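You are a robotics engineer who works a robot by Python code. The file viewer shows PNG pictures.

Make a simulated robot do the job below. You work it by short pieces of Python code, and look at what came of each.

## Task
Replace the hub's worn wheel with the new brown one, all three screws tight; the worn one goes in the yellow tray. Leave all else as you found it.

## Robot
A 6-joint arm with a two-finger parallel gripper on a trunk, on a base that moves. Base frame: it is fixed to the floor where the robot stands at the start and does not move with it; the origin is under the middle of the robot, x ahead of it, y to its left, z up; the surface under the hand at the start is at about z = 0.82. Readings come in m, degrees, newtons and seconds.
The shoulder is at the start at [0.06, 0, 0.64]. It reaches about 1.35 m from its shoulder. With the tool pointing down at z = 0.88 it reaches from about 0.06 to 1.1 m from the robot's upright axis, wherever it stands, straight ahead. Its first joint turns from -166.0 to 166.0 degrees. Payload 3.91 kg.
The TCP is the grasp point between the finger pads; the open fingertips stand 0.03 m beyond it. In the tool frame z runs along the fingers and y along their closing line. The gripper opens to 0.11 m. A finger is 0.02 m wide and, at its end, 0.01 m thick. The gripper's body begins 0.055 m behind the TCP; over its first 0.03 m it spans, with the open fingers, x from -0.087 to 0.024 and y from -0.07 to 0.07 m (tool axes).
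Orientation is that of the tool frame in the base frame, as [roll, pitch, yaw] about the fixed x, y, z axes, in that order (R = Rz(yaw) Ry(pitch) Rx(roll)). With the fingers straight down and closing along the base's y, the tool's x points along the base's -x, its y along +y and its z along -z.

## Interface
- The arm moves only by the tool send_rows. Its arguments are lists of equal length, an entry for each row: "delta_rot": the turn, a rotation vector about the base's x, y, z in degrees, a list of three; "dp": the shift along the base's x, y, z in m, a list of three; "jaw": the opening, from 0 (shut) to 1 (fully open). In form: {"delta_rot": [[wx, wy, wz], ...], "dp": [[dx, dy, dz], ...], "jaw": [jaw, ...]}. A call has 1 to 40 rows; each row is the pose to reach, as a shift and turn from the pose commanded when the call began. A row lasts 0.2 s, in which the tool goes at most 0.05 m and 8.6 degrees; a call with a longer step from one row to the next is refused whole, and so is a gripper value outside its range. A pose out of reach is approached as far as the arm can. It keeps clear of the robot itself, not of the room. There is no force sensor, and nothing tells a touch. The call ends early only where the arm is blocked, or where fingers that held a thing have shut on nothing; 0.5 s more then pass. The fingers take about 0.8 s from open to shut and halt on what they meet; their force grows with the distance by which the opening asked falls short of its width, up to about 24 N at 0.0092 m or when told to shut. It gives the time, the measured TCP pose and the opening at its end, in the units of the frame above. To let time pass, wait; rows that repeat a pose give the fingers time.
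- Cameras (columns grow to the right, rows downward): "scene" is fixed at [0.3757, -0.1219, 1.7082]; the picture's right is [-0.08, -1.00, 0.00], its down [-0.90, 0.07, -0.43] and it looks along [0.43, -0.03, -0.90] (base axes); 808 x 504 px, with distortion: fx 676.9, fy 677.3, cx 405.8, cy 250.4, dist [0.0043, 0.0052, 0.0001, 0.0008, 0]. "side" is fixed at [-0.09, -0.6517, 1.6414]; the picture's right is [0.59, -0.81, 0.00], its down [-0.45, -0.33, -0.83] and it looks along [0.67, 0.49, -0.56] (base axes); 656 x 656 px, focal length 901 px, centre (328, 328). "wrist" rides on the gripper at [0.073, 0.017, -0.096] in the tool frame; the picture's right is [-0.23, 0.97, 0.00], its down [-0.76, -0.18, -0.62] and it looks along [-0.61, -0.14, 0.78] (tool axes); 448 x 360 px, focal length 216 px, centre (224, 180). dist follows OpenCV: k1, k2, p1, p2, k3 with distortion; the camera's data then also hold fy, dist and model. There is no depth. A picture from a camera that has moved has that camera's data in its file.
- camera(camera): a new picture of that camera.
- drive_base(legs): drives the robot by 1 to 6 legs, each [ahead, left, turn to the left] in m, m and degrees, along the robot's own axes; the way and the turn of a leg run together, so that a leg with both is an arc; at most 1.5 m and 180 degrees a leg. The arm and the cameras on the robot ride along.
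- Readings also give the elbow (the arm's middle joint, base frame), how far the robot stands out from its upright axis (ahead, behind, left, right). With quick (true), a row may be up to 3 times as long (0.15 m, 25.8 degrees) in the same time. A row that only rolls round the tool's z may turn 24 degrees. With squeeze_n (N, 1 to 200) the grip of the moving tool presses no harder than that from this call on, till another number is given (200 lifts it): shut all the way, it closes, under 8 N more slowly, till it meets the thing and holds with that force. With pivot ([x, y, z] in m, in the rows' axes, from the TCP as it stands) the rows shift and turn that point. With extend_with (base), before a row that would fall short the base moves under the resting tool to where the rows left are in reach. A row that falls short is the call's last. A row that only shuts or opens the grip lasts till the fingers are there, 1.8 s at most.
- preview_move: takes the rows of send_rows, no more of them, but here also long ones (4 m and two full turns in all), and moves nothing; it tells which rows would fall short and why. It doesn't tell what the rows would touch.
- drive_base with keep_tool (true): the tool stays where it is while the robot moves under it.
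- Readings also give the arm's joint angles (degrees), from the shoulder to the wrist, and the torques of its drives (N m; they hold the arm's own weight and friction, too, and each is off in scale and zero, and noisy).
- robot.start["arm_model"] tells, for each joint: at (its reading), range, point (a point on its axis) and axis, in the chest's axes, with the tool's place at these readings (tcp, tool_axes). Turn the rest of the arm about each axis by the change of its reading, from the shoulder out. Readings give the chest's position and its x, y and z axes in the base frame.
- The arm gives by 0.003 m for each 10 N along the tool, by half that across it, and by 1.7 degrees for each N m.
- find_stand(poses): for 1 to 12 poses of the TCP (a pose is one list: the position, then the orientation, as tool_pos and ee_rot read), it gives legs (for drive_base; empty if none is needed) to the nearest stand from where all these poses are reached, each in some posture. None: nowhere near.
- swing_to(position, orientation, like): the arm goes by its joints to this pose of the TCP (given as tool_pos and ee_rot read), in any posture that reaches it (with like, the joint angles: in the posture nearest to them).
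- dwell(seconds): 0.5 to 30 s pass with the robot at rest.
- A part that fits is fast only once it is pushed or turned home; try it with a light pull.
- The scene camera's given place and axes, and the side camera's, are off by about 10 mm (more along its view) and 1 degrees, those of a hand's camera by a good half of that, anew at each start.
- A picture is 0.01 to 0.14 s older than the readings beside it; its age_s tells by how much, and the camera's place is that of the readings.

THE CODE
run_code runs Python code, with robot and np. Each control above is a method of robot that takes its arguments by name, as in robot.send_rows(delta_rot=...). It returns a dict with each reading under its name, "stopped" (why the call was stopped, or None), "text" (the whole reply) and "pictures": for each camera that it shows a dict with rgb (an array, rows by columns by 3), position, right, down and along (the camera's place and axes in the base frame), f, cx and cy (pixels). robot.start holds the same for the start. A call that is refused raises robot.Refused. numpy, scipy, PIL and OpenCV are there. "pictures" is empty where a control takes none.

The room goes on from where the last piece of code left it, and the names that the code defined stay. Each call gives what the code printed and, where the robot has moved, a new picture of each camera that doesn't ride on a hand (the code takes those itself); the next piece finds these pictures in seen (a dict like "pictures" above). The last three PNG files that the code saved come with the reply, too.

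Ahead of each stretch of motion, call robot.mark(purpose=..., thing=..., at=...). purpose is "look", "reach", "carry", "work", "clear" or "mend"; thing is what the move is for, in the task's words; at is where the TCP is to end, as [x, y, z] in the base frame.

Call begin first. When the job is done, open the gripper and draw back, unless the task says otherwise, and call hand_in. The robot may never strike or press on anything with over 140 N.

Request:
begin()

```text
The code runs in /workdir/runs/start0.
clock: 0.0
tool_pos: [0.5925, 0.053, 1.1301]
ee_rot: [180.0, 0.0, 179.9]
finger_gap: 0.11
joint angles: [-5.8, -5.3, 0.0, 89.4, 0.0, 95.7, 5.8]
joint torques: [0.66, -18.87, -0.53, -21.12, 0.08, -0.33, -0.01]
elbow: [0.0507, -0.0017, 1.2388]
robot x, y, heading: [0.0017, 0.0015, 0.2]
stands out: [0.718, 0.305, 0.305, 0.305]
chest position: [0.0617, 0.0005, 0.6399]
chest axes: [[1.0, 0.0, -0.0025], [0.0, 1.0, -0.0002], [0.0025, 0.0002, 1.0]]
at 0 s; pictures: scene, side
```

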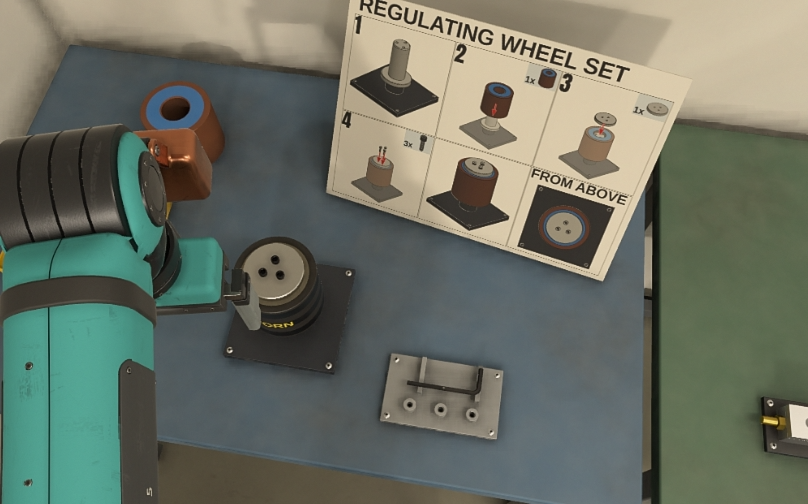

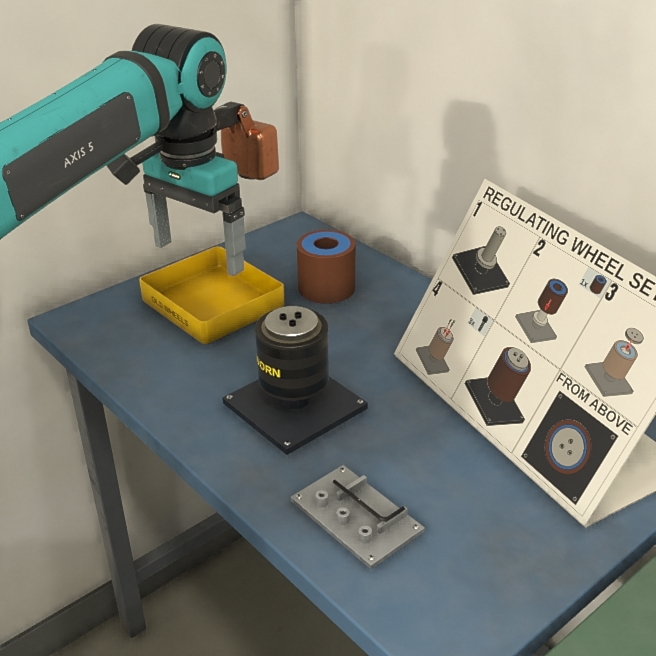

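```python
from PIL import Image
import cv2
print(robot.start.keys())
print(robot.start['text'])
print(robot.start['arm_model'])
P={}
for c in ['scene','side','wrist']:
    r=robot.camera(camera=c)
    P[c]=r['pictures'][c]
    print(c,{k:v for k,v in P[c].items() if k!='rgb'})
def save(img,name,box=None,s=1):
    im=Image.fromarray(img)
    if box: im=im.crop(box)
    im=im.resize((int(im.width*s),int(im.height*s)),Image.LANCZOS)
    im.save(name)
save(P['scene']['rgb'],'a.png',(320,0,700,290),3.5)
save(P['scene']['rgb'],'b.png',(200,220,520,450),4)
save(P['wrist']['rgb'],'c.png',None,2.5)
```

```text
dict_keys(['stopped', 'text', 'clock', 'tool_pos', 'ee_rot', 'finger_gap', 'joint angles', 'joint torques', 'elbow', 'robot x, y, heading', 'stands out', 'chest position', 'chest axes', 'pictures', 'arm_model'])
clock: 0.0
tool_pos: [0.5925, 0.053, 1.1301]
ee_rot: [180.0, 0.0, 179.9]
finger_gap: 0.11
joint angles: [-5.8, -5.3, 0.0, 89.4, 0.0, 95.7, 5.8]
joint torques: [0.66, -18.87, -0.53, -21.12, 0.08, -0.33, -0.01]
elbow: [0.0507, -0.0017, 1.2388]
robot x, y, heading: [0.0017, 0.0015, 0.2]
stands out: [0.718, 0.305, 0.305, 0.305]
chest position: [0.0617, 0.0005, 0.6399]
chest axes: [[1.0, 0.0, -0.0025], [0.0, 1.0, -0.0002], [0.0025, 0.0002, 1.0]]
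{'at': [-5.76, -5.31, 0.0, 89.4, -0.05, 95.74, 5.82], 'range': [[-164.0, 164.0], [-84.0, 118.0], [0.0, 0.0], [2.0, 147.0], [-164.0, 164.0], [-115.0, 115.0], [-172.0, 172.0]], 'point': [[-0.0012, -0.0001, -0.1493], [-0.0016, -0.0001, 0.0007], [-0.0184, -0.0018, 0.1777], [-0.0119, -0.0011, 0.5952], [0.1565, 0.0159, 0.6596], [0.5247, 0.053, 0.6989], [0.525, 0.053, 0.6289]], 'axis': [[0.0025, 0.0002, -1.0], [-0.1003, 0.995, -0.0001], [0.0, 0.0, 0.0], [-0.1003, 0.995, -0.0001], [0.9894, 0.0998, 0.1054], [-0.1002, 0.995, -0.001], [0.0054, -0.0004, -1.0]], 'slides': [False, False, False, False, False, False, False], 'tcp': [0.5258, 0.0529, 0.4939], 'tool_axes': [[-1.0, 0.0012, -0.0054], [0.0012, 1.0, -0.0004], [0.0054, -0.0004, -1.0]]}
scene {'position': array([ 0.3757, -0.1219,  1.7082]), 'right': array([-0.0782, -0.9969,  0.    ]), 'down': array([-0.8987,  0.0705, -0.4328]), 'along': array([ 0.4314, -0.0339, -0.9015]), 'f': 676.9, 'cx': 405.8, 'cy': 250.4, 'fy': 677.3, 'dist': array([0.0043, 0.0052, 0.0001, 0.0008, 0.    ]), 'model': 'radial', 'age_s': 0.086}
side {'position': array([-0.09  , -0.6517,  1.6414]), 'right': array([ 0.5927, -0.8054,  0.    ]), 'down': array([-0.4517, -0.3324, -0.828 ]), 'along': array([ 0.6668,  0.4908, -0.5608]), 'f': 901.2, 'cx': 328.0, 'cy': 328.0, 'age_s': 0.09}
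wrist {'position': array([0.5186, 0.0702, 1.2265]), 'right': array([ 0.2288,  0.9735, -0.0011]), 'down': array([ 0.7621, -0.1784,  0.6225]), 'along': array([ 0.6057, -0.1433, -0.7826]), 'f': 216.0, 'cx': 224.0, 'cy': 180.0, 'age_s': 0.11}
at 0 s; pictures: a.png, b.png, c.png
```

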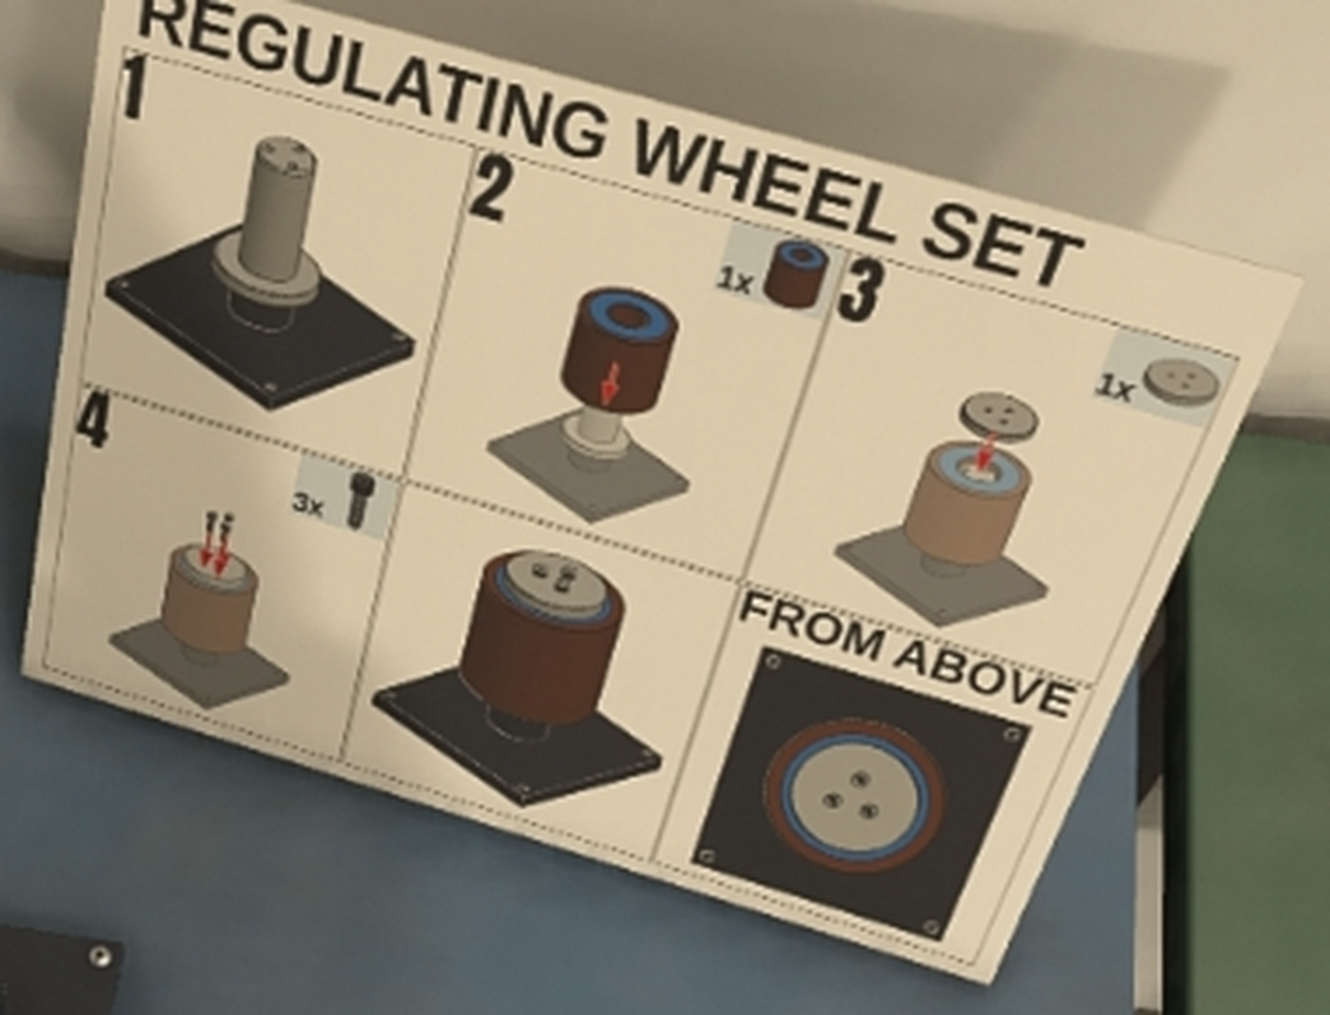

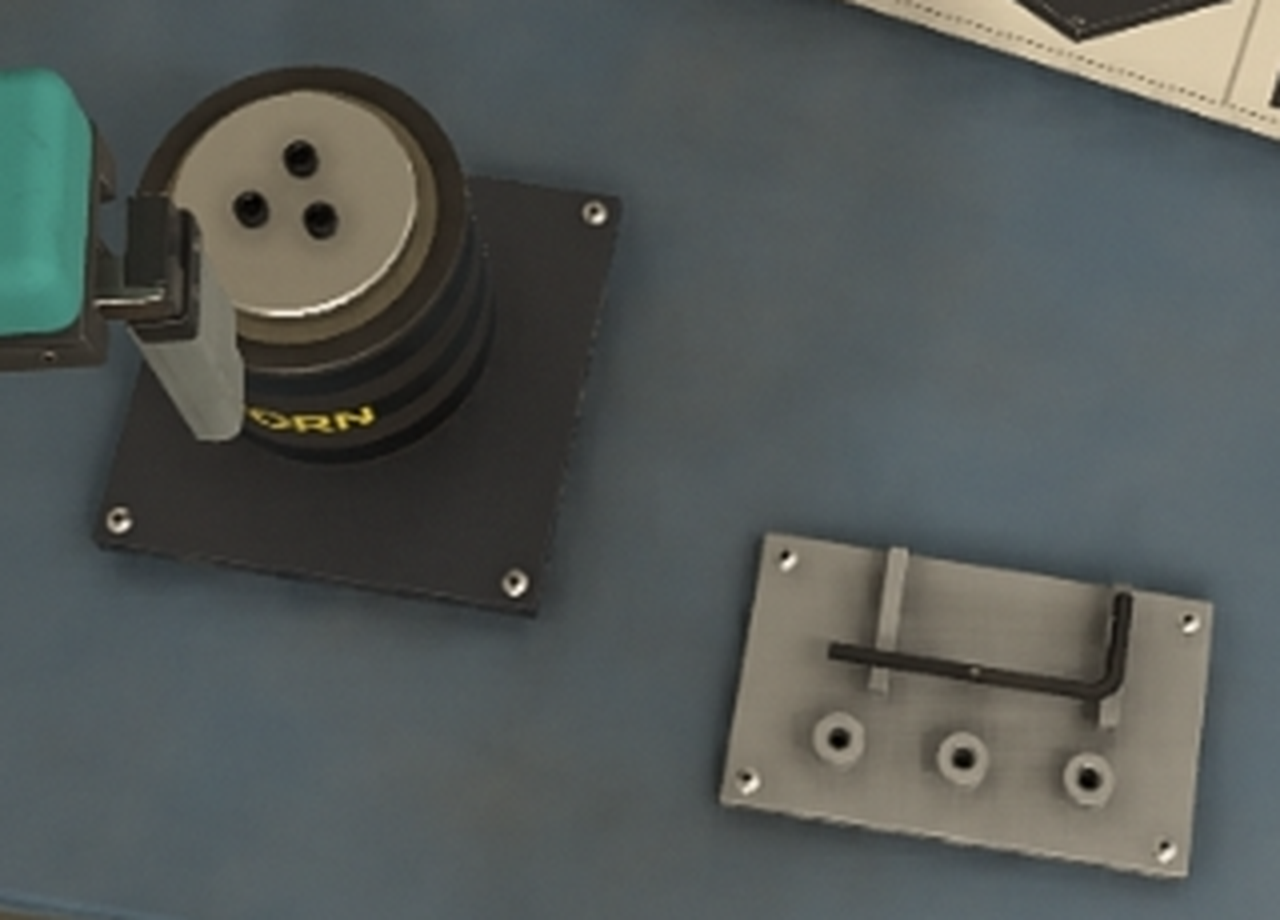

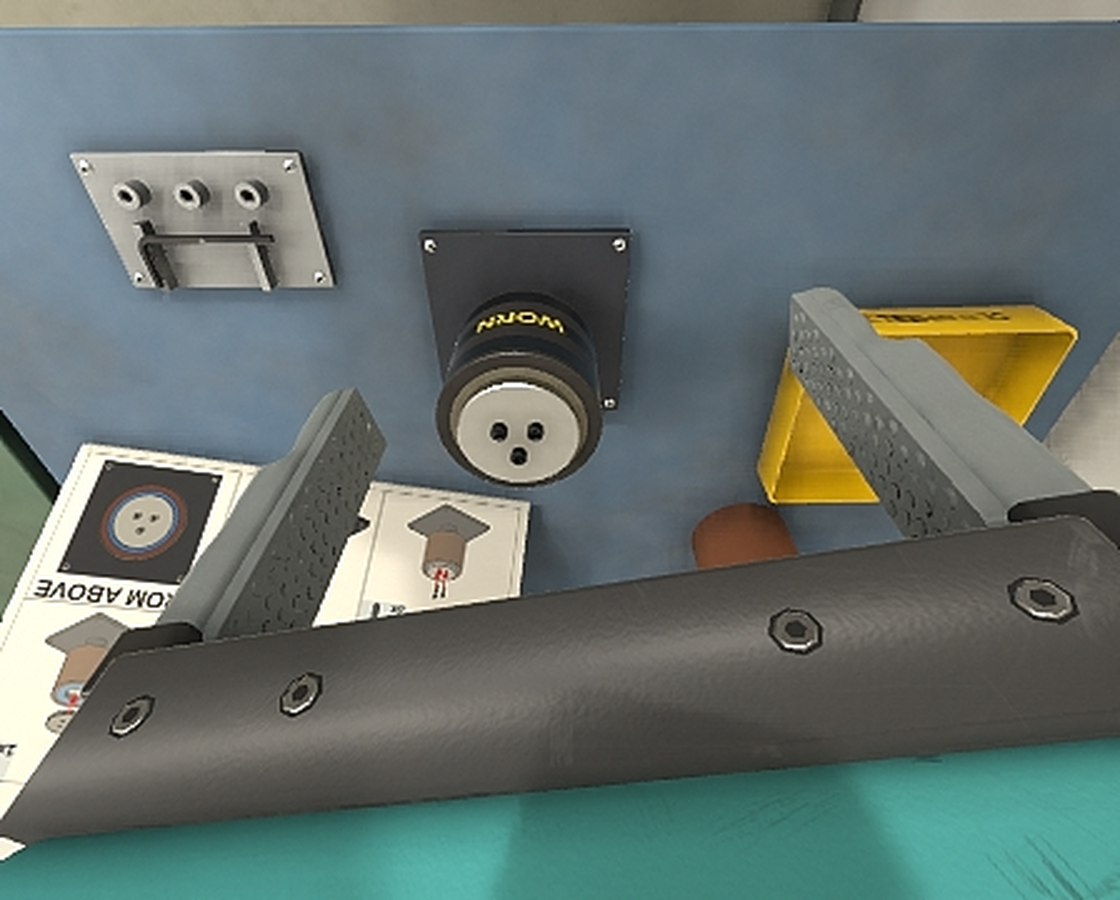

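```python
import time
save(P['side']['rgb'],'a.png',(280,450,440,580),7)
save(P['side']['rgb'],'b.png',(210,290,380,460),6)
save(P['wrist']['rgb'],'c.png',(20,50,150,130),9)
```

```text
at 0 s; pictures: a.png, b.png, c.png
```

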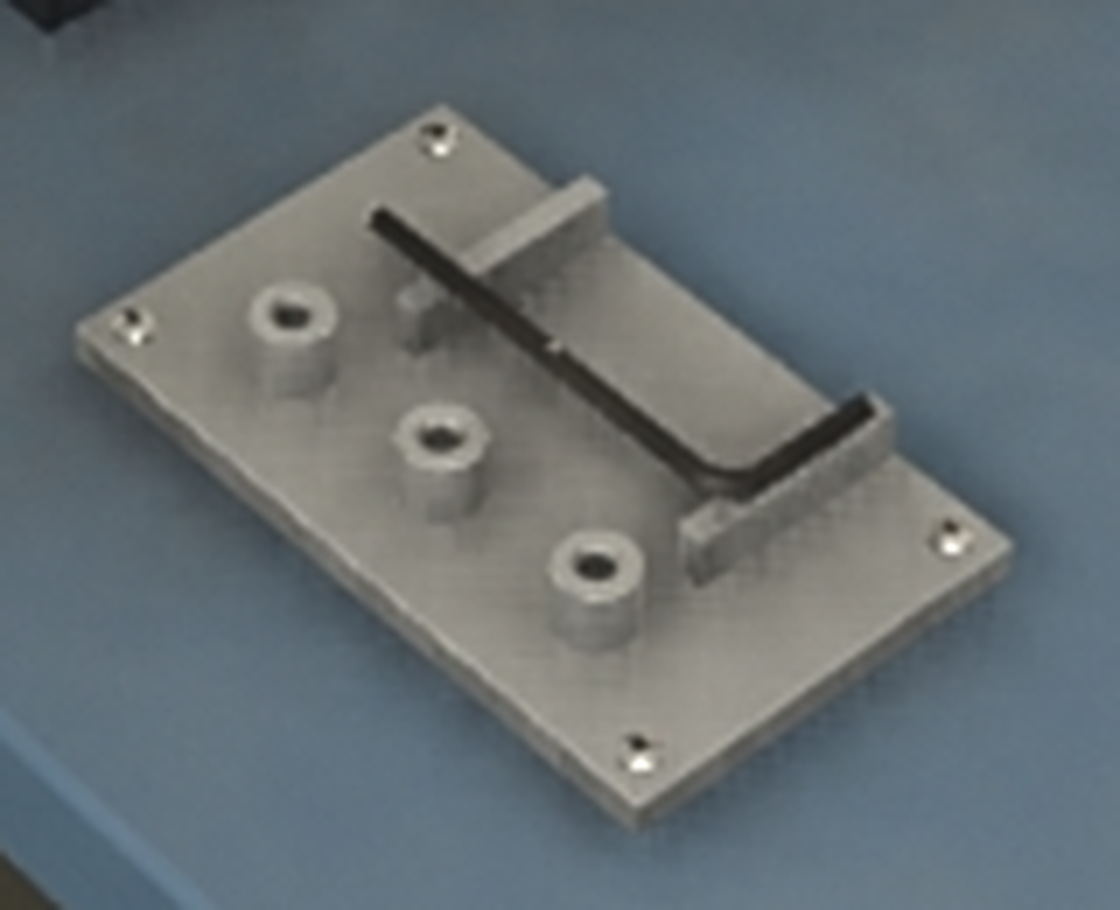

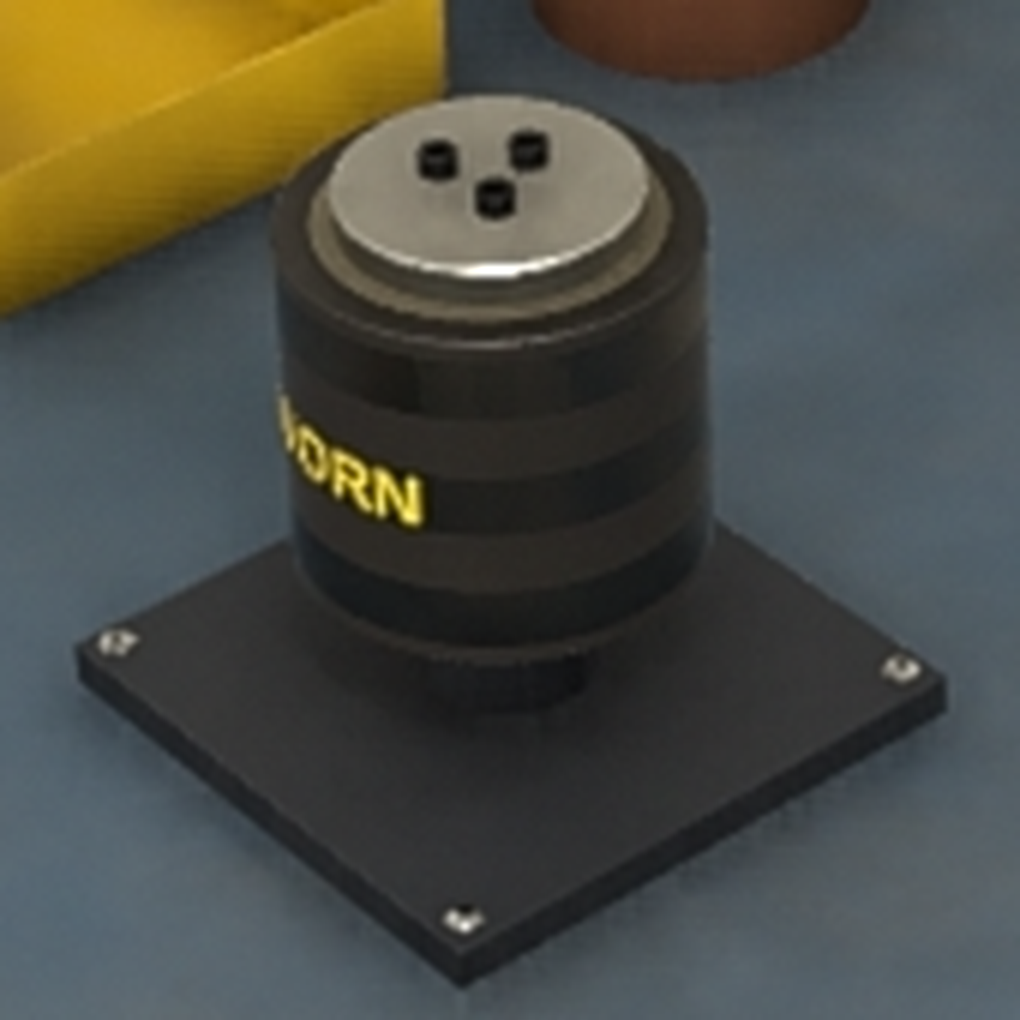

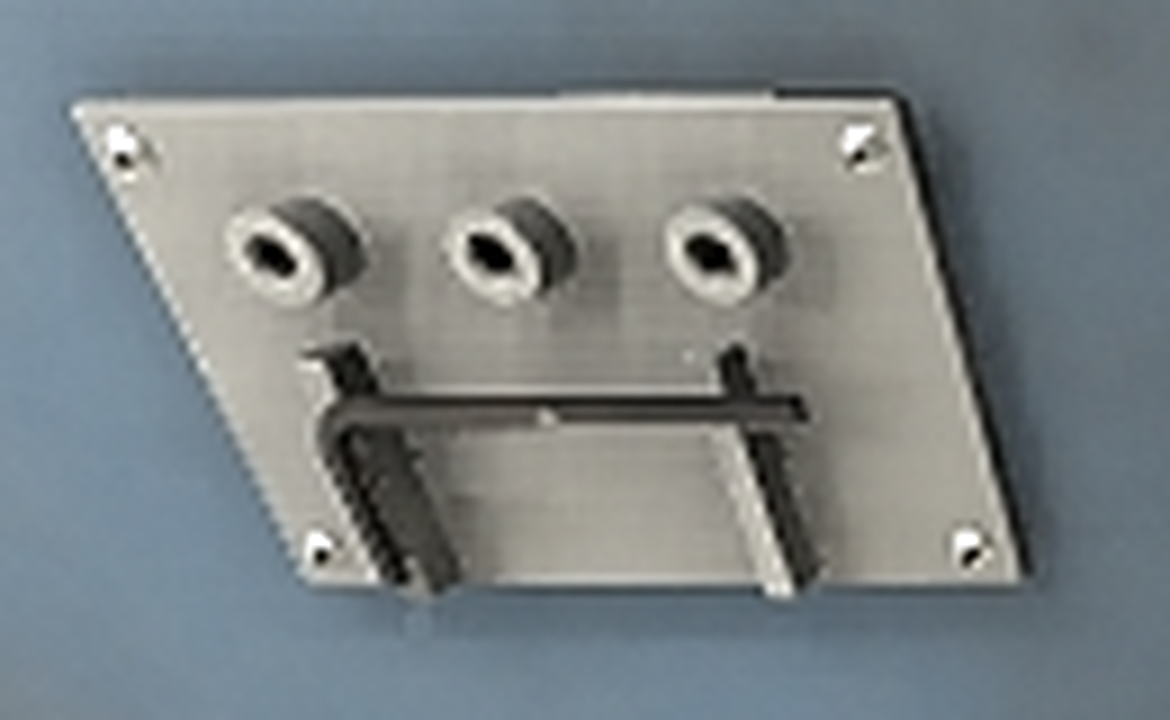

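```python
from scipy.spatial.transform import Rotation as Rot
from scipy.optimize import least_squares
np.set_printoptions(precision=4,suppress=True,linewidth=150)
def camR(p): 
    M=np.array([p['right'],p['down'],p['along']]).T
    u,s,vt=np.linalg.svd(M); return u@vt
def proj(p,X):
    X=np.atleast_2d(X); c=(X-p['position'])@camR(p)
    x=c[:,0]/c[:,2]; y=c[:,1]/c[:,2]
    if 'dist' in p:
        k1,k2,p1,p2,k3=p['dist']; r2=x*x+y*y; d=1+k1*r2+k2*r2*r2
        x,y=x*d+2*p1*x*y+p2*(r2+2*x*x), y*d+p1*(r2+2*y*y)+2*p2*x*y
    return np.stack([p['f']*x+p['cx'],p.get('fy',p['f'])*y+p['cy']],1)
def ray(p,uv):
    x=(uv[0]-p['cx'])/p['f']; y=(uv[1]-p['cy'])/p.get('fy',p['f'])
    if 'dist' in p:
        q=cv2.undistortPoints(np.array([[[x,y]]],float),np.eye(3),np.array(p['dist']))[0,0]; x,y=q
    d=camR(p)@np.array([x,y,1.]); return d/np.linalg.norm(d)
def onz(p,uv,z):
    d=ray(p,uv); return p['position']+d*(z-p['position'][2])/d[2]
def tri(obs):
    X0=onz(obs[0][0],obs[0][1],0.85)
    r=least_squares(lambda X:np.concatenate([proj(p,X)[0]-uv for p,uv in obs]),X0)
    return r.x,r.fun
def U(box,s,x,y): return np.array([box[0]+x/s,box[1]+y/s])
sc=lambda x,y:U((200,220),4,x,y); s1=lambda x,y:U((280,450),7,x,y); s2=lambda x,y:U((210,290),6,x,y); w1=lambda x,y:U((20,50),9,x,y); w0=lambda x,y:U((0,0),2.5,x,y)
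O={'h1':(sc(839,738),s1(291,315),w1(709,253)),'h2':(sc(963,758),s1(439,437),w1(490,254)),'h3':(sc(1089,779),s1(595,566),w1(271,256)),
'ktip':(sc(829,651),s1(375,213),w1(803,409)),'kshort':(sc(1123,593),s1(868,403),w1(398,583)),
'pNL':(sc(721,797),s1(76,328),w1(890,100)),'pNR':(sc(1187,873),s1(637,806),w1(71,104)),'pFL':(sc(767,533),s1(440,101),w1(1022,580)),'pFR':(sc(1213,603),s1(1015,545),w1(305,583)),
'sL':(sc(251,208),s2(438,153),w0(535,432)),'sR':(sc(320,218),s2(496,191),w0(499,432)),'sF':(sc(300,157),s2(529,143),w0(518,457)),
'bNL':(sc(95,537),s2(75,647),w0(631,230)),'bNR':(sc(536,606),s2(461,955),w0(419,231)),'bFR':(sc(621,197),s2(947,678),None)}
for k,v in O.items():
    obs=[(P[c],uv) for c,uv in zip(['scene','side','wrist'],v) if uv is not None]
    X,res=tri(obs); print(k,X,np.round(res,1))
a=robot.camera(camera='wrist'); b=robot.camera(camera='wrist')
print(a['text'],a.keys())
print(np.std(a['pictures']['wrist']['rgb'].astype(float)-b['pictures']['wrist']['rgb']))
print([m for m in dir(robot) if not m.startswith('_')])
```

```text
h1 [ 0.568  -0.1521  0.8314] [ 7.7  4.4 -3.3 -2.8  6.1  3.7]
h2 [ 0.5582 -0.1917  0.8328] [ 8.1  4.4 -3.6 -2.9  6.1  3.5]
h3 [ 0.5484 -0.2315  0.8339] [ 8.4  4.2 -3.8 -3.   6.   3.2]
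ktip [ 0.5974 -0.1501  0.8319] [ 6.8  3.6 -2.8 -2.3  5.7  3.2]
kshort [ 0.609  -0.2495  0.8338] [ 7.6  3.4 -3.1 -2.6  6.2  2.4]
pNL [ 0.5546 -0.1126  0.8158] [ 7.7  5.  -3.4 -2.8  6.1  4.5]
pNR [ 0.5184 -0.2607  0.8205] [ 8.5  4.7 -4.  -3.   5.8  3.8]
pFL [ 0.6448 -0.1321  0.8142] [ 6.1  3.2 -2.1 -2.   5.9  2.8]
pFR [ 0.6077 -0.2814  0.8188] [ 7.7  3.  -3.2 -2.3  6.1  2.4]
sL [0.7144 0.0181 0.9582] [ 5.6  3.3 -0.2 -2.2  6.4  1.7]
sR [ 0.7085 -0.0032  0.9597] [ 5.8  3.5 -0.5 -2.4  6.5  1.9]
sF [0.7298 0.0032 0.9592] [ 5.6  3.2 -0.1 -2.5  6.5  1.3]
bNL [0.6641 0.1015 0.8027] [ 4.2  3.9 -1.6 -0.4  5.   5.6]
bNR [ 0.624  -0.0523  0.8137] [ 5.9  4.5 -2.3 -1.7  5.8  4.9]
bFR [ 0.7862 -0.0798  0.7992] [ 0.1 -0.2 -0.2  0.1]
taken dict_keys(['stopped', 'text', 'taken', 'pictures'])
5.125496261553146
['Refused', 'start']
at 0 s; pictures: none, as the robot has not moved
```

```python
def snap(c,n=12):
    acc=None
    for i in range(n):
        p=robot.camera(camera=c)['pictures'][c]
        acc=p['rgb'].astype(np.float32) if acc is None else acc+p['rgb']
    p=dict(p); p['img']=acc/n; p['rgb']=np.clip(acc/n+.5,0,255).astype(np.uint8); return p
t=time.time()
V={}
def snapall(name,rd,n=12):
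    V[name]={c:snap(c,n) for c in ['wrist','scene','side']}
    V[name]['rd']={k:v for k,v in rd.items() if k!='pictures'}
snapall('v0',robot.start,20)
print(time.time()-t)
def show(p,name,box=None,s=1,gamma=1.0,pts=None,lines=None,interp=cv2.INTER_CUBIC):
    img=p['img']; h,w=img.shape[:2]
    if box is None: box=(0,0,w,h)
    box=[int(b) for b in box]
    M=np.array([[s,0,(0.5-box[0])*s-0.5],[0,s,(0.5-box[1])*s-0.5]],float)
    im=cv2.warpAffine(img,M,(int((box[2]-box[0])*s),int((box[3]-box[1])*s)),flags=interp)
    im=np.ascontiguousarray((255*(np.clip(im,0,255)/255)**gamma).astype(np.uint8))
    T=lambda q:(int(round(((q[0]-box[0])*s-.5)*16)),int(round(((q[1]-box[1])*s-.5)*16)))
    if lines is not None:
        for L in lines:
            for a,b in zip(L[:-1],L[1:]):
                if np.abs(a).max()<3000 and np.abs(b).max()<3000: cv2.line(im,T(a),T(b),(255,0,0),1,cv2.LINE_AA,4)
    if pts is not None:
        for q in pts:
            if np.abs(q).max()<3000: cv2.circle(im,T(q),2*16,(0,255,0),-1,cv2.LINE_AA,4)
    if name: Image.fromarray(im).save(name)
    return im
show(V['v0']['side'],'a.png',(100,90,300,290),5.5)
show(V['v0']['wrist'],'b.png',(100,100,380,260),5)
show(V['v0']['wrist'],'c.png',(180,150,236,200),18,gamma=0.5)
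```

```text
22.575843811035156
at 0 s; pictures: a.png, b.png, c.png
```

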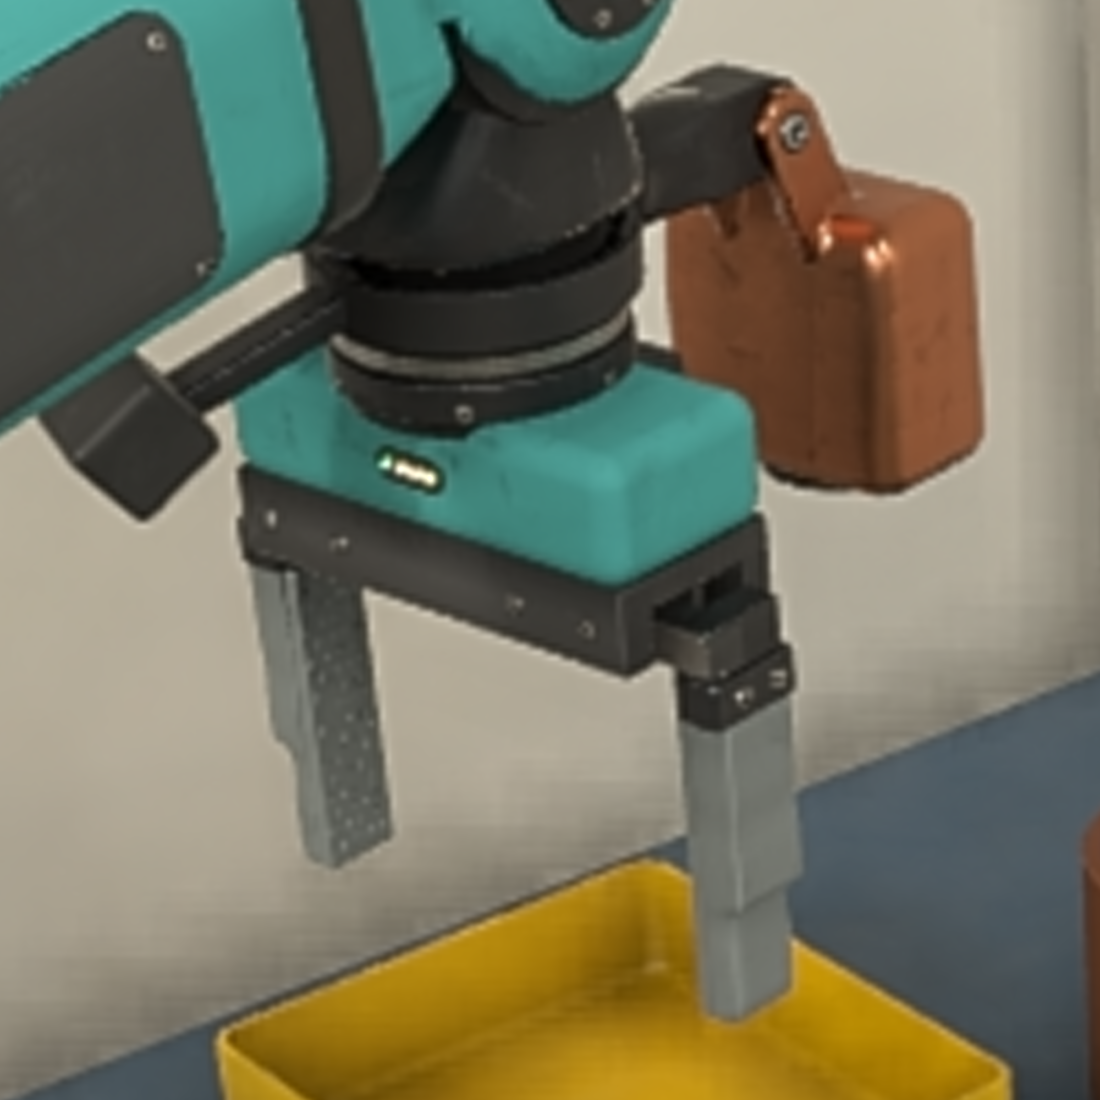

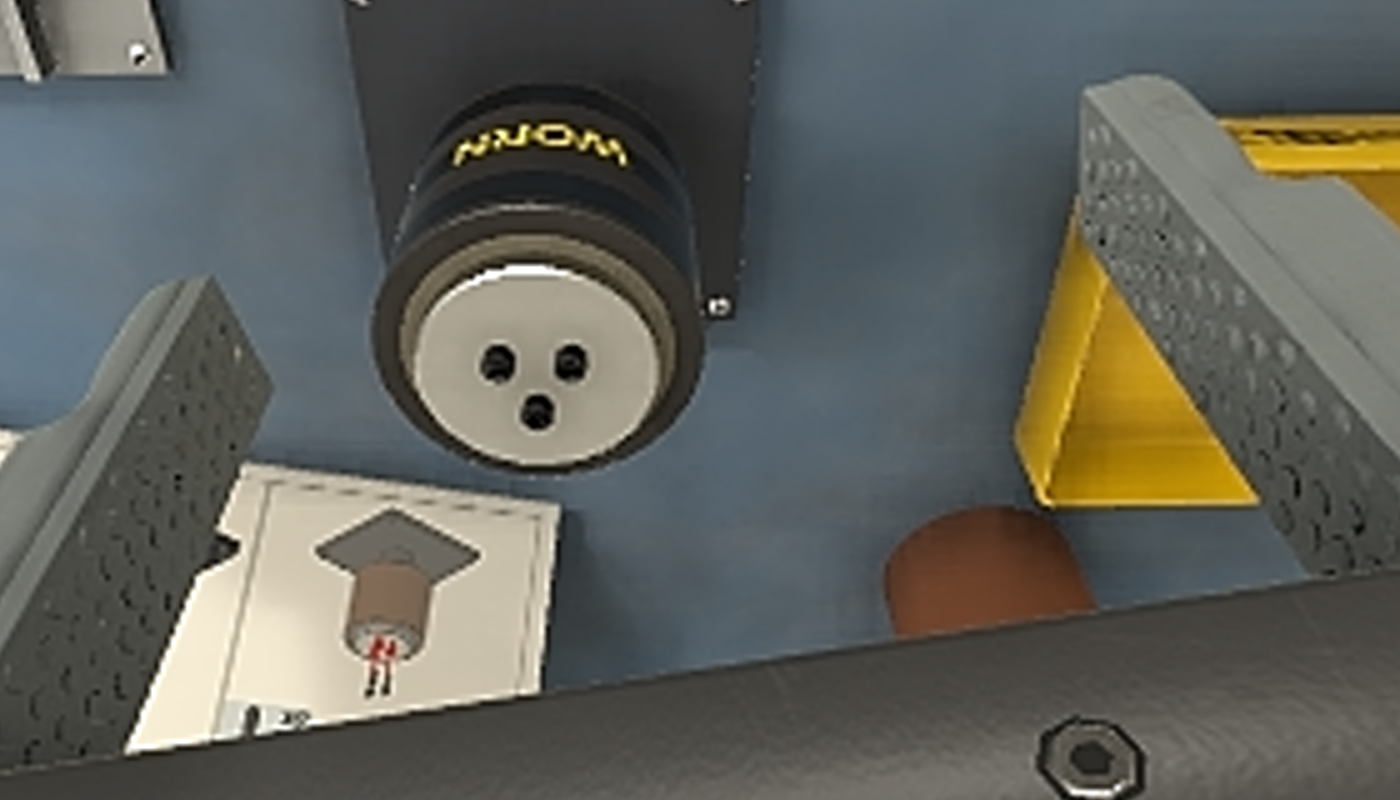

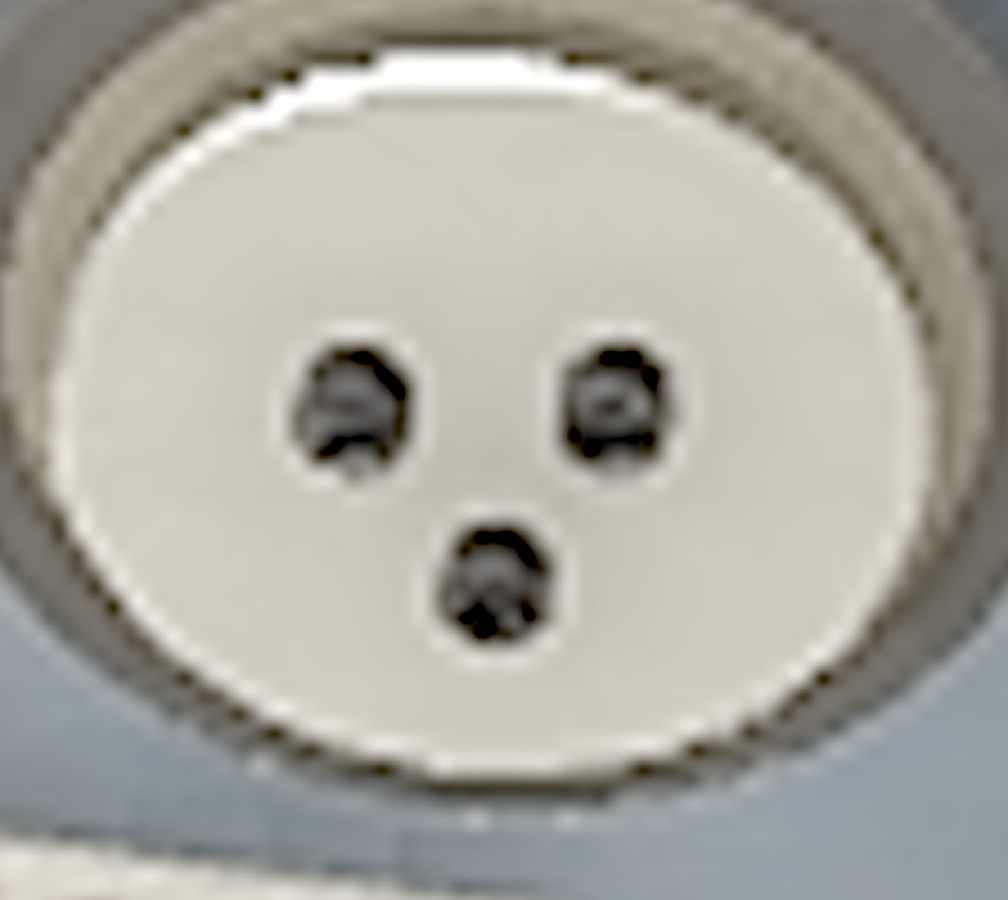

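```python
def Rtool(rd): return Rot.from_euler('xyz',rd['ee_rot'],degrees=True).as_matrix()
rd=V['v0']['rd']; print(rd['ee_rot'],rd['tool_pos'])
R0=Rtool(rd); p0=np.array(rd['tool_pos'])
Rc_nom=R0.T@camR(V['v0']['wrist']); pc_nom=R0.T@(V['v0']['wrist']['position']-p0)
print(Rc_nom.T,pc_nom)
def adj(p,d):
    q=dict(p); R=camR(p); R2=R@Rot.from_rotvec(d[3:6]).as_matrix()
    q['position']=p['position']+R@d[:3]; q['right'],q['down'],q['along']=R2.T; return q
wb=lambda x,y:U((100,100),5,x,y); sa=lambda x,y:U((100,90),5.5,x,y)
names=list(O.keys())
fobs=[('wrist',(1,1),wb(1082,88)),('wrist',(-1,1),wb(1082,238)),('wrist',(1,-1),wb(213,275)),('wrist',(-1,-1),wb(274,387)),
('side',(1,1),sa(337,868)),('side',(-1,1),sa(396,836)),('scene',(1,-1),sc(196,437))]
def resid(x):
    cams={c:adj(P[c],x[6*i:6*i+6]) for i,c in enumerate(['scene','side','wrist'])}
    hw,tz=x[18:20]; X=x[20:].reshape(-1,3); r=[]
    for k,Xk in zip(names,X):
        for c,uv in zip(['scene','side','wrist'],O[k]):
            if uv is not None: r+=list((proj(cams[c],Xk)[0]-uv)/0.4)
    for c,(sx,sy),uv in fobs: r+=list((proj(cams[c],p0+R0@np.array([sx*hw,sy*0.055,tz]))[0]-uv)/0.6)
    r+=list(x[0:3]/0.008)+list(x[3:6]/0.012)+list(x[6:9]/0.008)+list(x[9:12]/0.012)+list(x[12:15]/0.004)+list(x[15:18]/0.006)+[(hw-0.01)/0.002,(tz-0.03)/0.001]
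    D=dict(zip(names,X))
    for grp in (['h1','h2','h3'],['pNL','pNR','pFL','pFR'],['sL','sR','sF'],['bNL','bNR','bFR']):
        r+=[(D[g][2]-D[grp[0]][2])/0.0002 for g in grp[1:]]
    return np.array(r)
X0=np.array([tri([(P[c],uv) for c,uv in zip(['scene','side','wrist'],O[k]) if uv is not None])[0] for k in names])
x0=np.r_[np.zeros(18),0.01,0.03,X0.ravel()]
s=least_squares(resid,x0,x_scale=0.001); x=s.x
print(s.cost,x[:18].reshape(3,6),x[18:20])
D=dict(zip(names,x[20:].reshape(-1,3)))
for k in D: print(k,D[k])
d=lambda a,b:np.linalg.norm(D[a]-D[b])
print(d('sL','sR'),d('sR','sF'),d('sL','sF'),d('h1','h2'),d('h2','h3'),d('pNL','pNR'),d('pNL','pFL'),d('bNL','bNR'))
print(np.round(s.fun[-50:],1))
xBA0=x.copy()
```

```text
[180.0, 0.0, 179.9] [0.5925, 0.053, 1.1301]
[[-0.2271  0.9739  0.0011]
 [-0.7624 -0.1771 -0.6225]
 [-0.606  -0.1422  0.7827]] [ 0.0739  0.0171 -0.0964]
20.48359845445892 [[ 0.0098  0.0056  0.0057 -0.0073 -0.0016 -0.0141]
 [-0.0002 -0.006   0.0051  0.0005 -0.0057  0.0096]
 [-0.0015 -0.      0.0066  0.0018 -0.0045  0.0004]] [0.0098 0.0296]
h1 [ 0.5602 -0.1526  0.8437]
h2 [ 0.5514 -0.1912  0.8437]
h3 [ 0.5424 -0.2301  0.8437]
ktip [ 0.5882 -0.1508  0.8452]
kshort [ 0.6005 -0.2477  0.8451]
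pNL [ 0.5466 -0.1143  0.8299]
pNR [ 0.5135 -0.2588  0.8299]
pFL [ 0.6325 -0.1336  0.8299]
pFR [ 0.5993 -0.279   0.8299]
sL [0.6956 0.011  0.9759]
sR [ 0.6911 -0.0091  0.9759]
sF [ 0.7109 -0.0032  0.9759]
bNL [0.6437 0.0879 0.8325]
bNR [ 0.611  -0.0566  0.8324]
bFR [ 0.7556 -0.0895  0.8325]
0.020535672965325606 0.02067281920251808 0.02084791030436637 0.03963528734149229 0.03993518035179825 0.1482518401344738 0.0880828941321288 0.14810753816605934
[ 0.3 -0.4  1.8 -0.1  0.1  0.1  0.   0.3  0.5 -1.1 -1.3 -0.1 -0.3  0.7  0.7 -0.1 -0.2  0.6 -0.9 -0.2  0.3  1.2  0.7  0.7 -0.6 -0.1 -1.2 -0.  -0.8
  0.6  0.  -0.5  0.8 -0.4 -0.   1.6  0.3 -0.8  0.1 -0.1 -0.4  0.   0.  -0.1  0.2  0.2 -0.1  0.1 -0.   0. ]
at 0 s; pictures: none, as the robot has not moved
```

```python
from scipy.spatial.transform import Slerp
AM=robot.start['arm_model']; CH=np.array(robot.start['chest position']); CA=np.array(robot.start['chest axes']).T
def fk(q,full=False):
    R=np.eye(3); t=np.zeros(3); pts=[]
    for i in range(7):
        ax=np.array(AM['axis'][i]); pt=np.array(AM['point'][i]); pts.append(CH+CA@(R@pt+t))
        if np.linalg.norm(ax)<.5: continue
        Ri=Rot.from_rotvec(ax/np.linalg.norm(ax)*np.radians(q[i]-AM['at'][i])).as_matrix()
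        t=R@(pt-Ri@pt)+t; R=R@Ri
    p=CH+CA@(R@np.array(AM['tcp'])+t); Rt=CA@R@np.array(AM['tool_axes']).T
    return (p,Rt,pts) if full else (p,Rt)
def ik(p,R,q0):
    def f(q):
        a,b=fk(q); return np.r_[(a-p)*1000,Rot.from_matrix(b@R.T).as_rotvec()*300,(q-q0)*1e-3]
    return least_squares(f,np.array(q0,float)).x
def RV(v): return Rot.from_rotvec(np.radians(v)).as_matrix()
def rv(R): return np.degrees(Rot.from_matrix(R).as_rotvec())
Rz=lambda a:RV([0,0,a]); Ry=lambda a:RV([0,a,0]); Rx=lambda a:RV([a,0,0])
RD=np.diag([-1.,1,-1])
def down(a): return Rz(a)@RD
class S: pass
S.p=p0.copy(); S.R=R0.copy(); S.jaw=1.0; S.rd=robot.start; S.log=[]
def send(poses,quiet=False,**kw):
    for i in range(0,len(poses),40):
        ch=poses[i:i+40]
        r=robot.send_rows(dp=[list(map(float,p-S.p)) for p,R,j in ch],delta_rot=[list(map(float,rv(R@S.R.T))) for p,R,j in ch],jaw=[float(np.clip(j,0,1)) for p,R,j in ch],**kw)
        S.p,S.R,S.jaw=ch[-1][0].copy(),ch[-1][1].copy(),ch[-1][2]; S.rd=r
        S.log.append((S.p.copy(),S.R.copy(),S.jaw,{k:v for k,v in r.items() if k!='pictures'}))
        if r['stopped']: print('STOPPED',r['text']); break
    if not quiet: rep()
    return r
def rep():
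    r=S.rd
    print('t',r['clock'],'pos',r['tool_pos'],'err mm',np.round((np.array(r['tool_pos'])-S.p)*1000,1),'rot err',np.round(rv(Rtool(r)@S.R.T),2),'gap',r['finger_gap'],'\n   q',r['joint angles'],'tau',r['joint torques'])
def line(p,R=None,jaw=None,v=0.03,w=7.5,start=None,n=None,ease=True):
    a,Ra,ja=start if start is not None else (S.p,S.R,S.jaw)
    p=np.array(p,float); R=Ra if R is None else R; jaw=ja if jaw is None else jaw
    dr=rv(R@Ra.T); m=max(np.linalg.norm(p-a)/v,np.linalg.norm(dr)/w,1e-6)
    m=int(np.ceil(m)) if n is None else n
    st=np.ones(m)
    if ease and m>=3: st=np.r_[0.5,np.ones(m-1),0.5]
    ts=np.cumsum(st)/st.sum()
    return [(a+(p-a)*t,RV(dr*t)@Ra,ja+(jaw-ja)*t) for t in ts]
def curve(pts,R=None,jaw=None,v=0.03,w=7.5,r=0.03,rot=(0,1),jw=(0,1),start=None):
    # polyline with rounded corners; the turn and the jaw run over a share of its length
    a,Ra,ja=start if start is not None else (S.p,S.R,S.jaw)
    R=Ra if R is None else R; jaw=ja if jaw is None else jaw
    Q=[a]+[np.array(p,float) for p in pts]; path=[Q[0]]
    for i in range(1,len(Q)-1):
        u=Q[i-1]-Q[i]; t=Q[i+1]-Q[i]; lu,lt=np.linalg.norm(u),np.linalg.norm(t)
        A=Q[i]+u/lu*min(r,lu*.5); B=Q[i]+t/lt*min(r,lt*.5)
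        path+=[(1-s)**2*A+2*s*(1-s)*Q[i]+s*s*B for s in np.linspace(0,1,15)]
    path=np.array(path+[Q[-1]]); L=np.r_[0,np.cumsum(np.linalg.norm(np.diff(path,axis=0),axis=1))]
    s=np.linspace(0,1,600); dr=R if np.ndim(R)==1 else rv(R@Ra.T); dr=np.array(dr,float)
    fr=lambda s,iv:np.clip((s-iv[0])/(iv[1]-iv[0]),0,1)
    c=np.r_[0,np.cumsum(np.maximum(np.diff(s)*L[-1]/v,np.diff(fr(s,rot))*np.linalg.norm(dr)/w))]
    m=int(np.ceil(c[-1])); st=np.r_[0.5,np.ones(max(m-1,0)),0.5]; ss=np.interp(np.cumsum(st)/st.sum()*c[-1],c,s)
    return [(np.array([np.interp(t*L[-1],L,path[:,k]) for k in range(3)]),RV(dr*fr(t,rot))@Ra,ja+(jaw-ja)*fr(t,jw)) for t in ss]
def trace(poses,q=None,every=3):
    q=np.array(S.rd['joint angles'] if q is None else q,float)
    for i,(p,R,j) in enumerate(poses):
        q=ik(p,R,q)
        if i%every==0 or i==len(poses)-1: print(i,np.round(p,3),np.round(q),'wrist',np.round(fk(q,True)[2][5],3))
    return q
def preview(poses):
    ch=poses if len(poses)<=40 else poses[::-1][::int(np.ceil(len(poses)/40))][::-1]
    return robot.preview_move(dp=[list(map(float,p-S.p)) for p,R,j in ch],delta_rot=[list(map(float,rv(R@S.R.T))) for p,R,j in ch],jaw=[float(j) for p,R,j in ch])['text']
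yawH=-12.9
Rpick=Rz(yawH)@Ry(-30)@down(90)
print(Rpick)
kg=np.array([0.5775,-0.197,0.8452])
ppick=kg-Rpick[:,2]*0.025
L1=line(ppick,Rpick); q=trace(L1); print(preview(L1))
for h in (-90,-110,-70):
    Rst=Rz(yawH+h)@Ry(60)@down(90)
    pst=D['h2']+[0,0,0.018]-Rst[:,0]*0.04-Rst[:,2]*0.025
    L2=curve([ppick+[0,0,0.06],pst+[0,0,0.05],pst],Rst,start=(ppick,Rpick,0),rot=(.2,.7)); print(h); trace(L2,q); print(preview(L1[::2]+L2))
# poster corners
C={c:adj(P[c],xBA0[6*i:6*i+6]) for i,c in enumerate(['scene','side','wrist'])}
print(tri([(C['scene'],np.array([327,191])),(C['side'],np.array([395,353]))]),tri([(C['scene'],np.array([602,280])),(C['side'],np.array([585,525]))]))
```

```text
[[-0.2233 -0.8442  0.4874]
 [-0.9748  0.1933 -0.1116]
 [-0.     -0.5    -0.866 ]]
0 [0.591 0.043 1.12 ] [-5. -6.  0. 91. -1. 94.  2.] wrist [0.589 0.047 1.325]
3 [ 0.585 -0.014  1.059] [ -1.  -9.  -0. 101.  -6.  82. -19.] wrist [0.562 0.007 1.262]
6 [ 0.579 -0.071  0.998] [  5. -12.  -0. 110.  -8.  68. -41.] wrist [ 0.532 -0.04   1.196]
9 [ 0.573 -0.128  0.938] [ 12. -13.  -0. 119.  -5.  52. -66.] wrist [ 0.5   -0.096  1.127]
12 [ 0.566 -0.185  0.877] [ 21. -12.  -0. 126.   5.  38. -99.] wrist [ 0.47  -0.16   1.056]
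13 [ 0.565 -0.194  0.867] [  23.  -12.   -0.  126.    9.   36. -106.] wrist [ 0.465 -0.171  1.044]
every row is in reach
-90
0 [ 0.565 -0.194  0.881] [  23.  -12.   -0.  125.    8.   38. -105.] wrist [ 0.465 -0.171  1.059]
3 [ 0.565 -0.194  0.902] [ 25. -10.  -0. 119.  11.  53. -94.] wrist [ 0.494 -0.197  1.094]
6 [ 0.566 -0.196  0.914] [ 27.  -6.   0. 114.  18.  67. -82.] wrist [ 0.522 -0.237  1.109]
9 [ 0.57  -0.201  0.923] [ 30.  -2.   0. 110.  25.  79. -70.] wrist [ 0.543 -0.284  1.109]
12 [ 0.577 -0.209  0.925] [ 34.   2.   0. 108.  34.  88. -58.] wrist [ 0.556 -0.333  1.087]
15 [ 0.582 -0.217  0.92 ] [ 37.   5.  -0. 108.  44.  94. -46.] wrist [ 0.555 -0.374  1.049]
18 [ 0.586 -0.221  0.888] [ 39.   8.  -0. 112.  51.  95. -38.] wrist [ 0.546 -0.394  0.991]
19 [ 0.586 -0.221  0.874] [ 39.   9.  -0. 113.  51.  94. -40.] wrist [ 0.546 -0.394  0.977]
every row is in reach
-110
0 [ 0.565 -0.194  0.882] [  23.  -12.   -0.  125.    8.   38. -105.] wrist [ 0.465 -0.171  1.059]
3 [ 0.565 -0.194  0.903] [ 25. -10.  -0. 120.  13.  51. -93.] wrist [ 0.486 -0.197  1.092]
6 [ 0.566 -0.196  0.913] [ 28.  -8.  -0. 116.  21.  62. -81.] wrist [ 0.503 -0.235  1.105]
9 [ 0.567 -0.202  0.923] [ 32.  -5.  -0. 113.  29.  72. -68.] wrist [ 0.511 -0.279  1.104]
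12 [ 0.569 -0.212  0.926] [ 36.  -2.  -0. 112.  38.  78. -56.] wrist [ 0.51  -0.323  1.088]
15 [ 0.571 -0.222  0.922] [ 39.  -0.  -0. 114.  48.  82. -43.] wrist [ 0.498 -0.358  1.057]
18 [ 0.573 -0.229  0.914] [ 42.   1.  -0. 117.  59.  84. -30.] wrist [ 0.478 -0.378  1.018]
20 [ 0.573 -0.231  0.874] [ 42.   3.  -0. 119.  60.  82. -33.] wrist [ 0.477 -0.38   0.977]
every row is in reach
-70
0 [ 0.565 -0.194  0.882] [  23.  -12.   -0.  125.    8.   38. -105.] wrist [ 0.465 -0.171  1.059]
3 [ 0.566 -0.194  0.903] [ 24.  -9.  -0. 118.  10.  56. -94.] wrist [ 0.504 -0.199  1.099]
6 [ 0.568 -0.195  0.916] [ 26.  -4.   0. 111.  15.  73. -83.] wrist [ 0.546 -0.241  1.114]
9 [ 0.575 -0.199  0.925] [ 29.   2.  -0. 106.  22.  88. -72.] wrist [ 0.583 -0.291  1.108]
12 [ 0.586 -0.204  0.923] [ 32.   7.   0. 104.  31.  99. -59.] wrist [ 0.61  -0.341  1.073]
15 [ 0.592 -0.207  0.913] [ 35.  11.   0. 104.  42. 107. -46.] wrist [ 0.615 -0.381  1.019]
17 [ 0.594 -0.208  0.874] [ 35.  13.   0. 107.  42. 105. -48.] wrist [ 0.616 -0.384  0.977]
every row is in reach
(array([ 0.8867, -0.0515,  0.828 ]), array([-0.1091,  0.1456,  0.1746, -0.0738])) (array([ 0.7201, -0.4332,  0.8265]), array([-0.0362,  0.051 ,  0.0476, -0.0262]))
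at 0 s; pictures: scene, side
```

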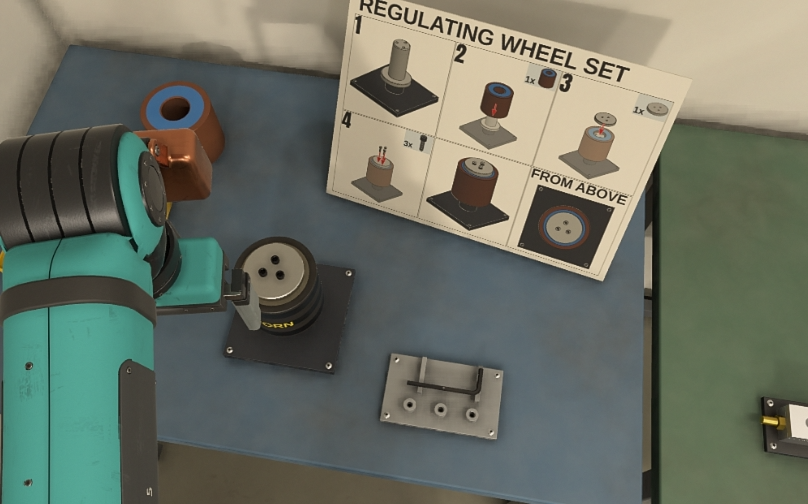

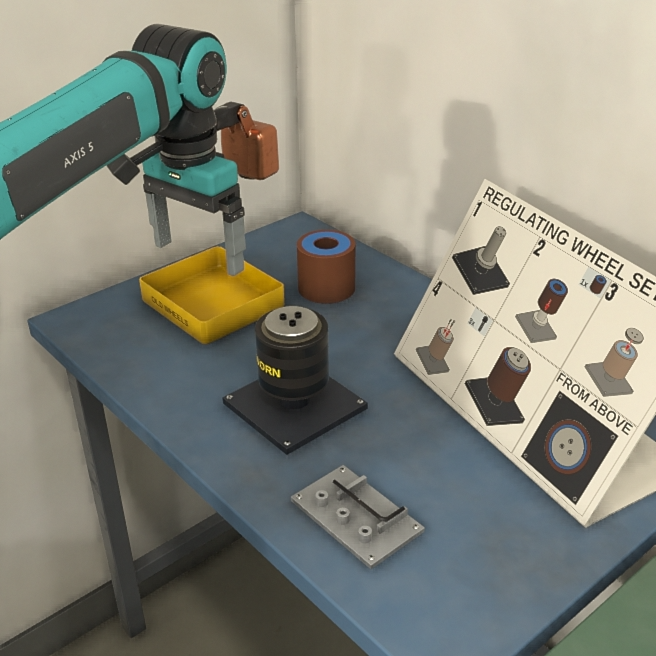

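```python
robot.mark(purpose='reach',thing='hex key',at=[float(v) for v in ppick])
ppre=ppick-Rpick[:,2]*0.035
L=line(ppre,Rpick,jaw=0.2,v=0.035,w=8)
print(len(L))
send(L[:6]); snapall('v1',S.rd)
send(L[6:]); snapall('v2',S.rd)
print(S.rd['text'])
show(V['v1']['wrist'],'a.png',None,3); show(V['v2']['wrist'],'b.png',None,3)
```

```text
12
t 2.5 pos [0.5671, -0.0689, 1.0153] err mm [-3.3 -0.2  1.7] rot err [ 0.04  0.26 -0.28] gap 0.066 
   q [4.9, -13.1, 0.0, 109.4, -7.7, 69.8, -40.7] tau [0.46, -11.41, -0.56, -22.18, -0.04, -0.55, -0.05]
t 4.3 pos [0.542, -0.1893, 0.9013] err mm [-6.3  1.   4.1] rot err [-0.02 -0.1  -0.1 ] gap 0.0225 
   q [23.6, -15.5, 0.0, 125.6, 8.1, 40.6, -105.4] tau [0.25, -8.28, -0.6, -21.81, 0.34, -0.85, -0.07]
clock: 4.3
tool_pos: [0.542, -0.1893, 0.9013]
ee_rot: [-149.9, 0.0, -103.0]
finger_gap: 0.0225
joint angles: [23.6, -15.5, 0.0, 125.6, 8.1, 40.6, -105.4]
joint torques: [0.25, -8.28, -0.6, -21.81, 0.34, -0.85, -0.07]
elbow: [-0.0428, 0.0461, 1.2218]
joints allow a turn about the tool's z of: [270.0, -60.0]
robot x, y, heading: [0.0017, 0.0015, 0.2]
stands out: [0.58, 0.305, 0.305, 0.305]
chest position: [0.0615, -0.0004, 0.6391]
chest axes: [[1.0, 0.0, -0.0016], [0.0, 1.0, 0.0003], [0.0016, -0.0003, 1.0]]
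at 4 s; pictures: scene, side, a.png, b.png
```

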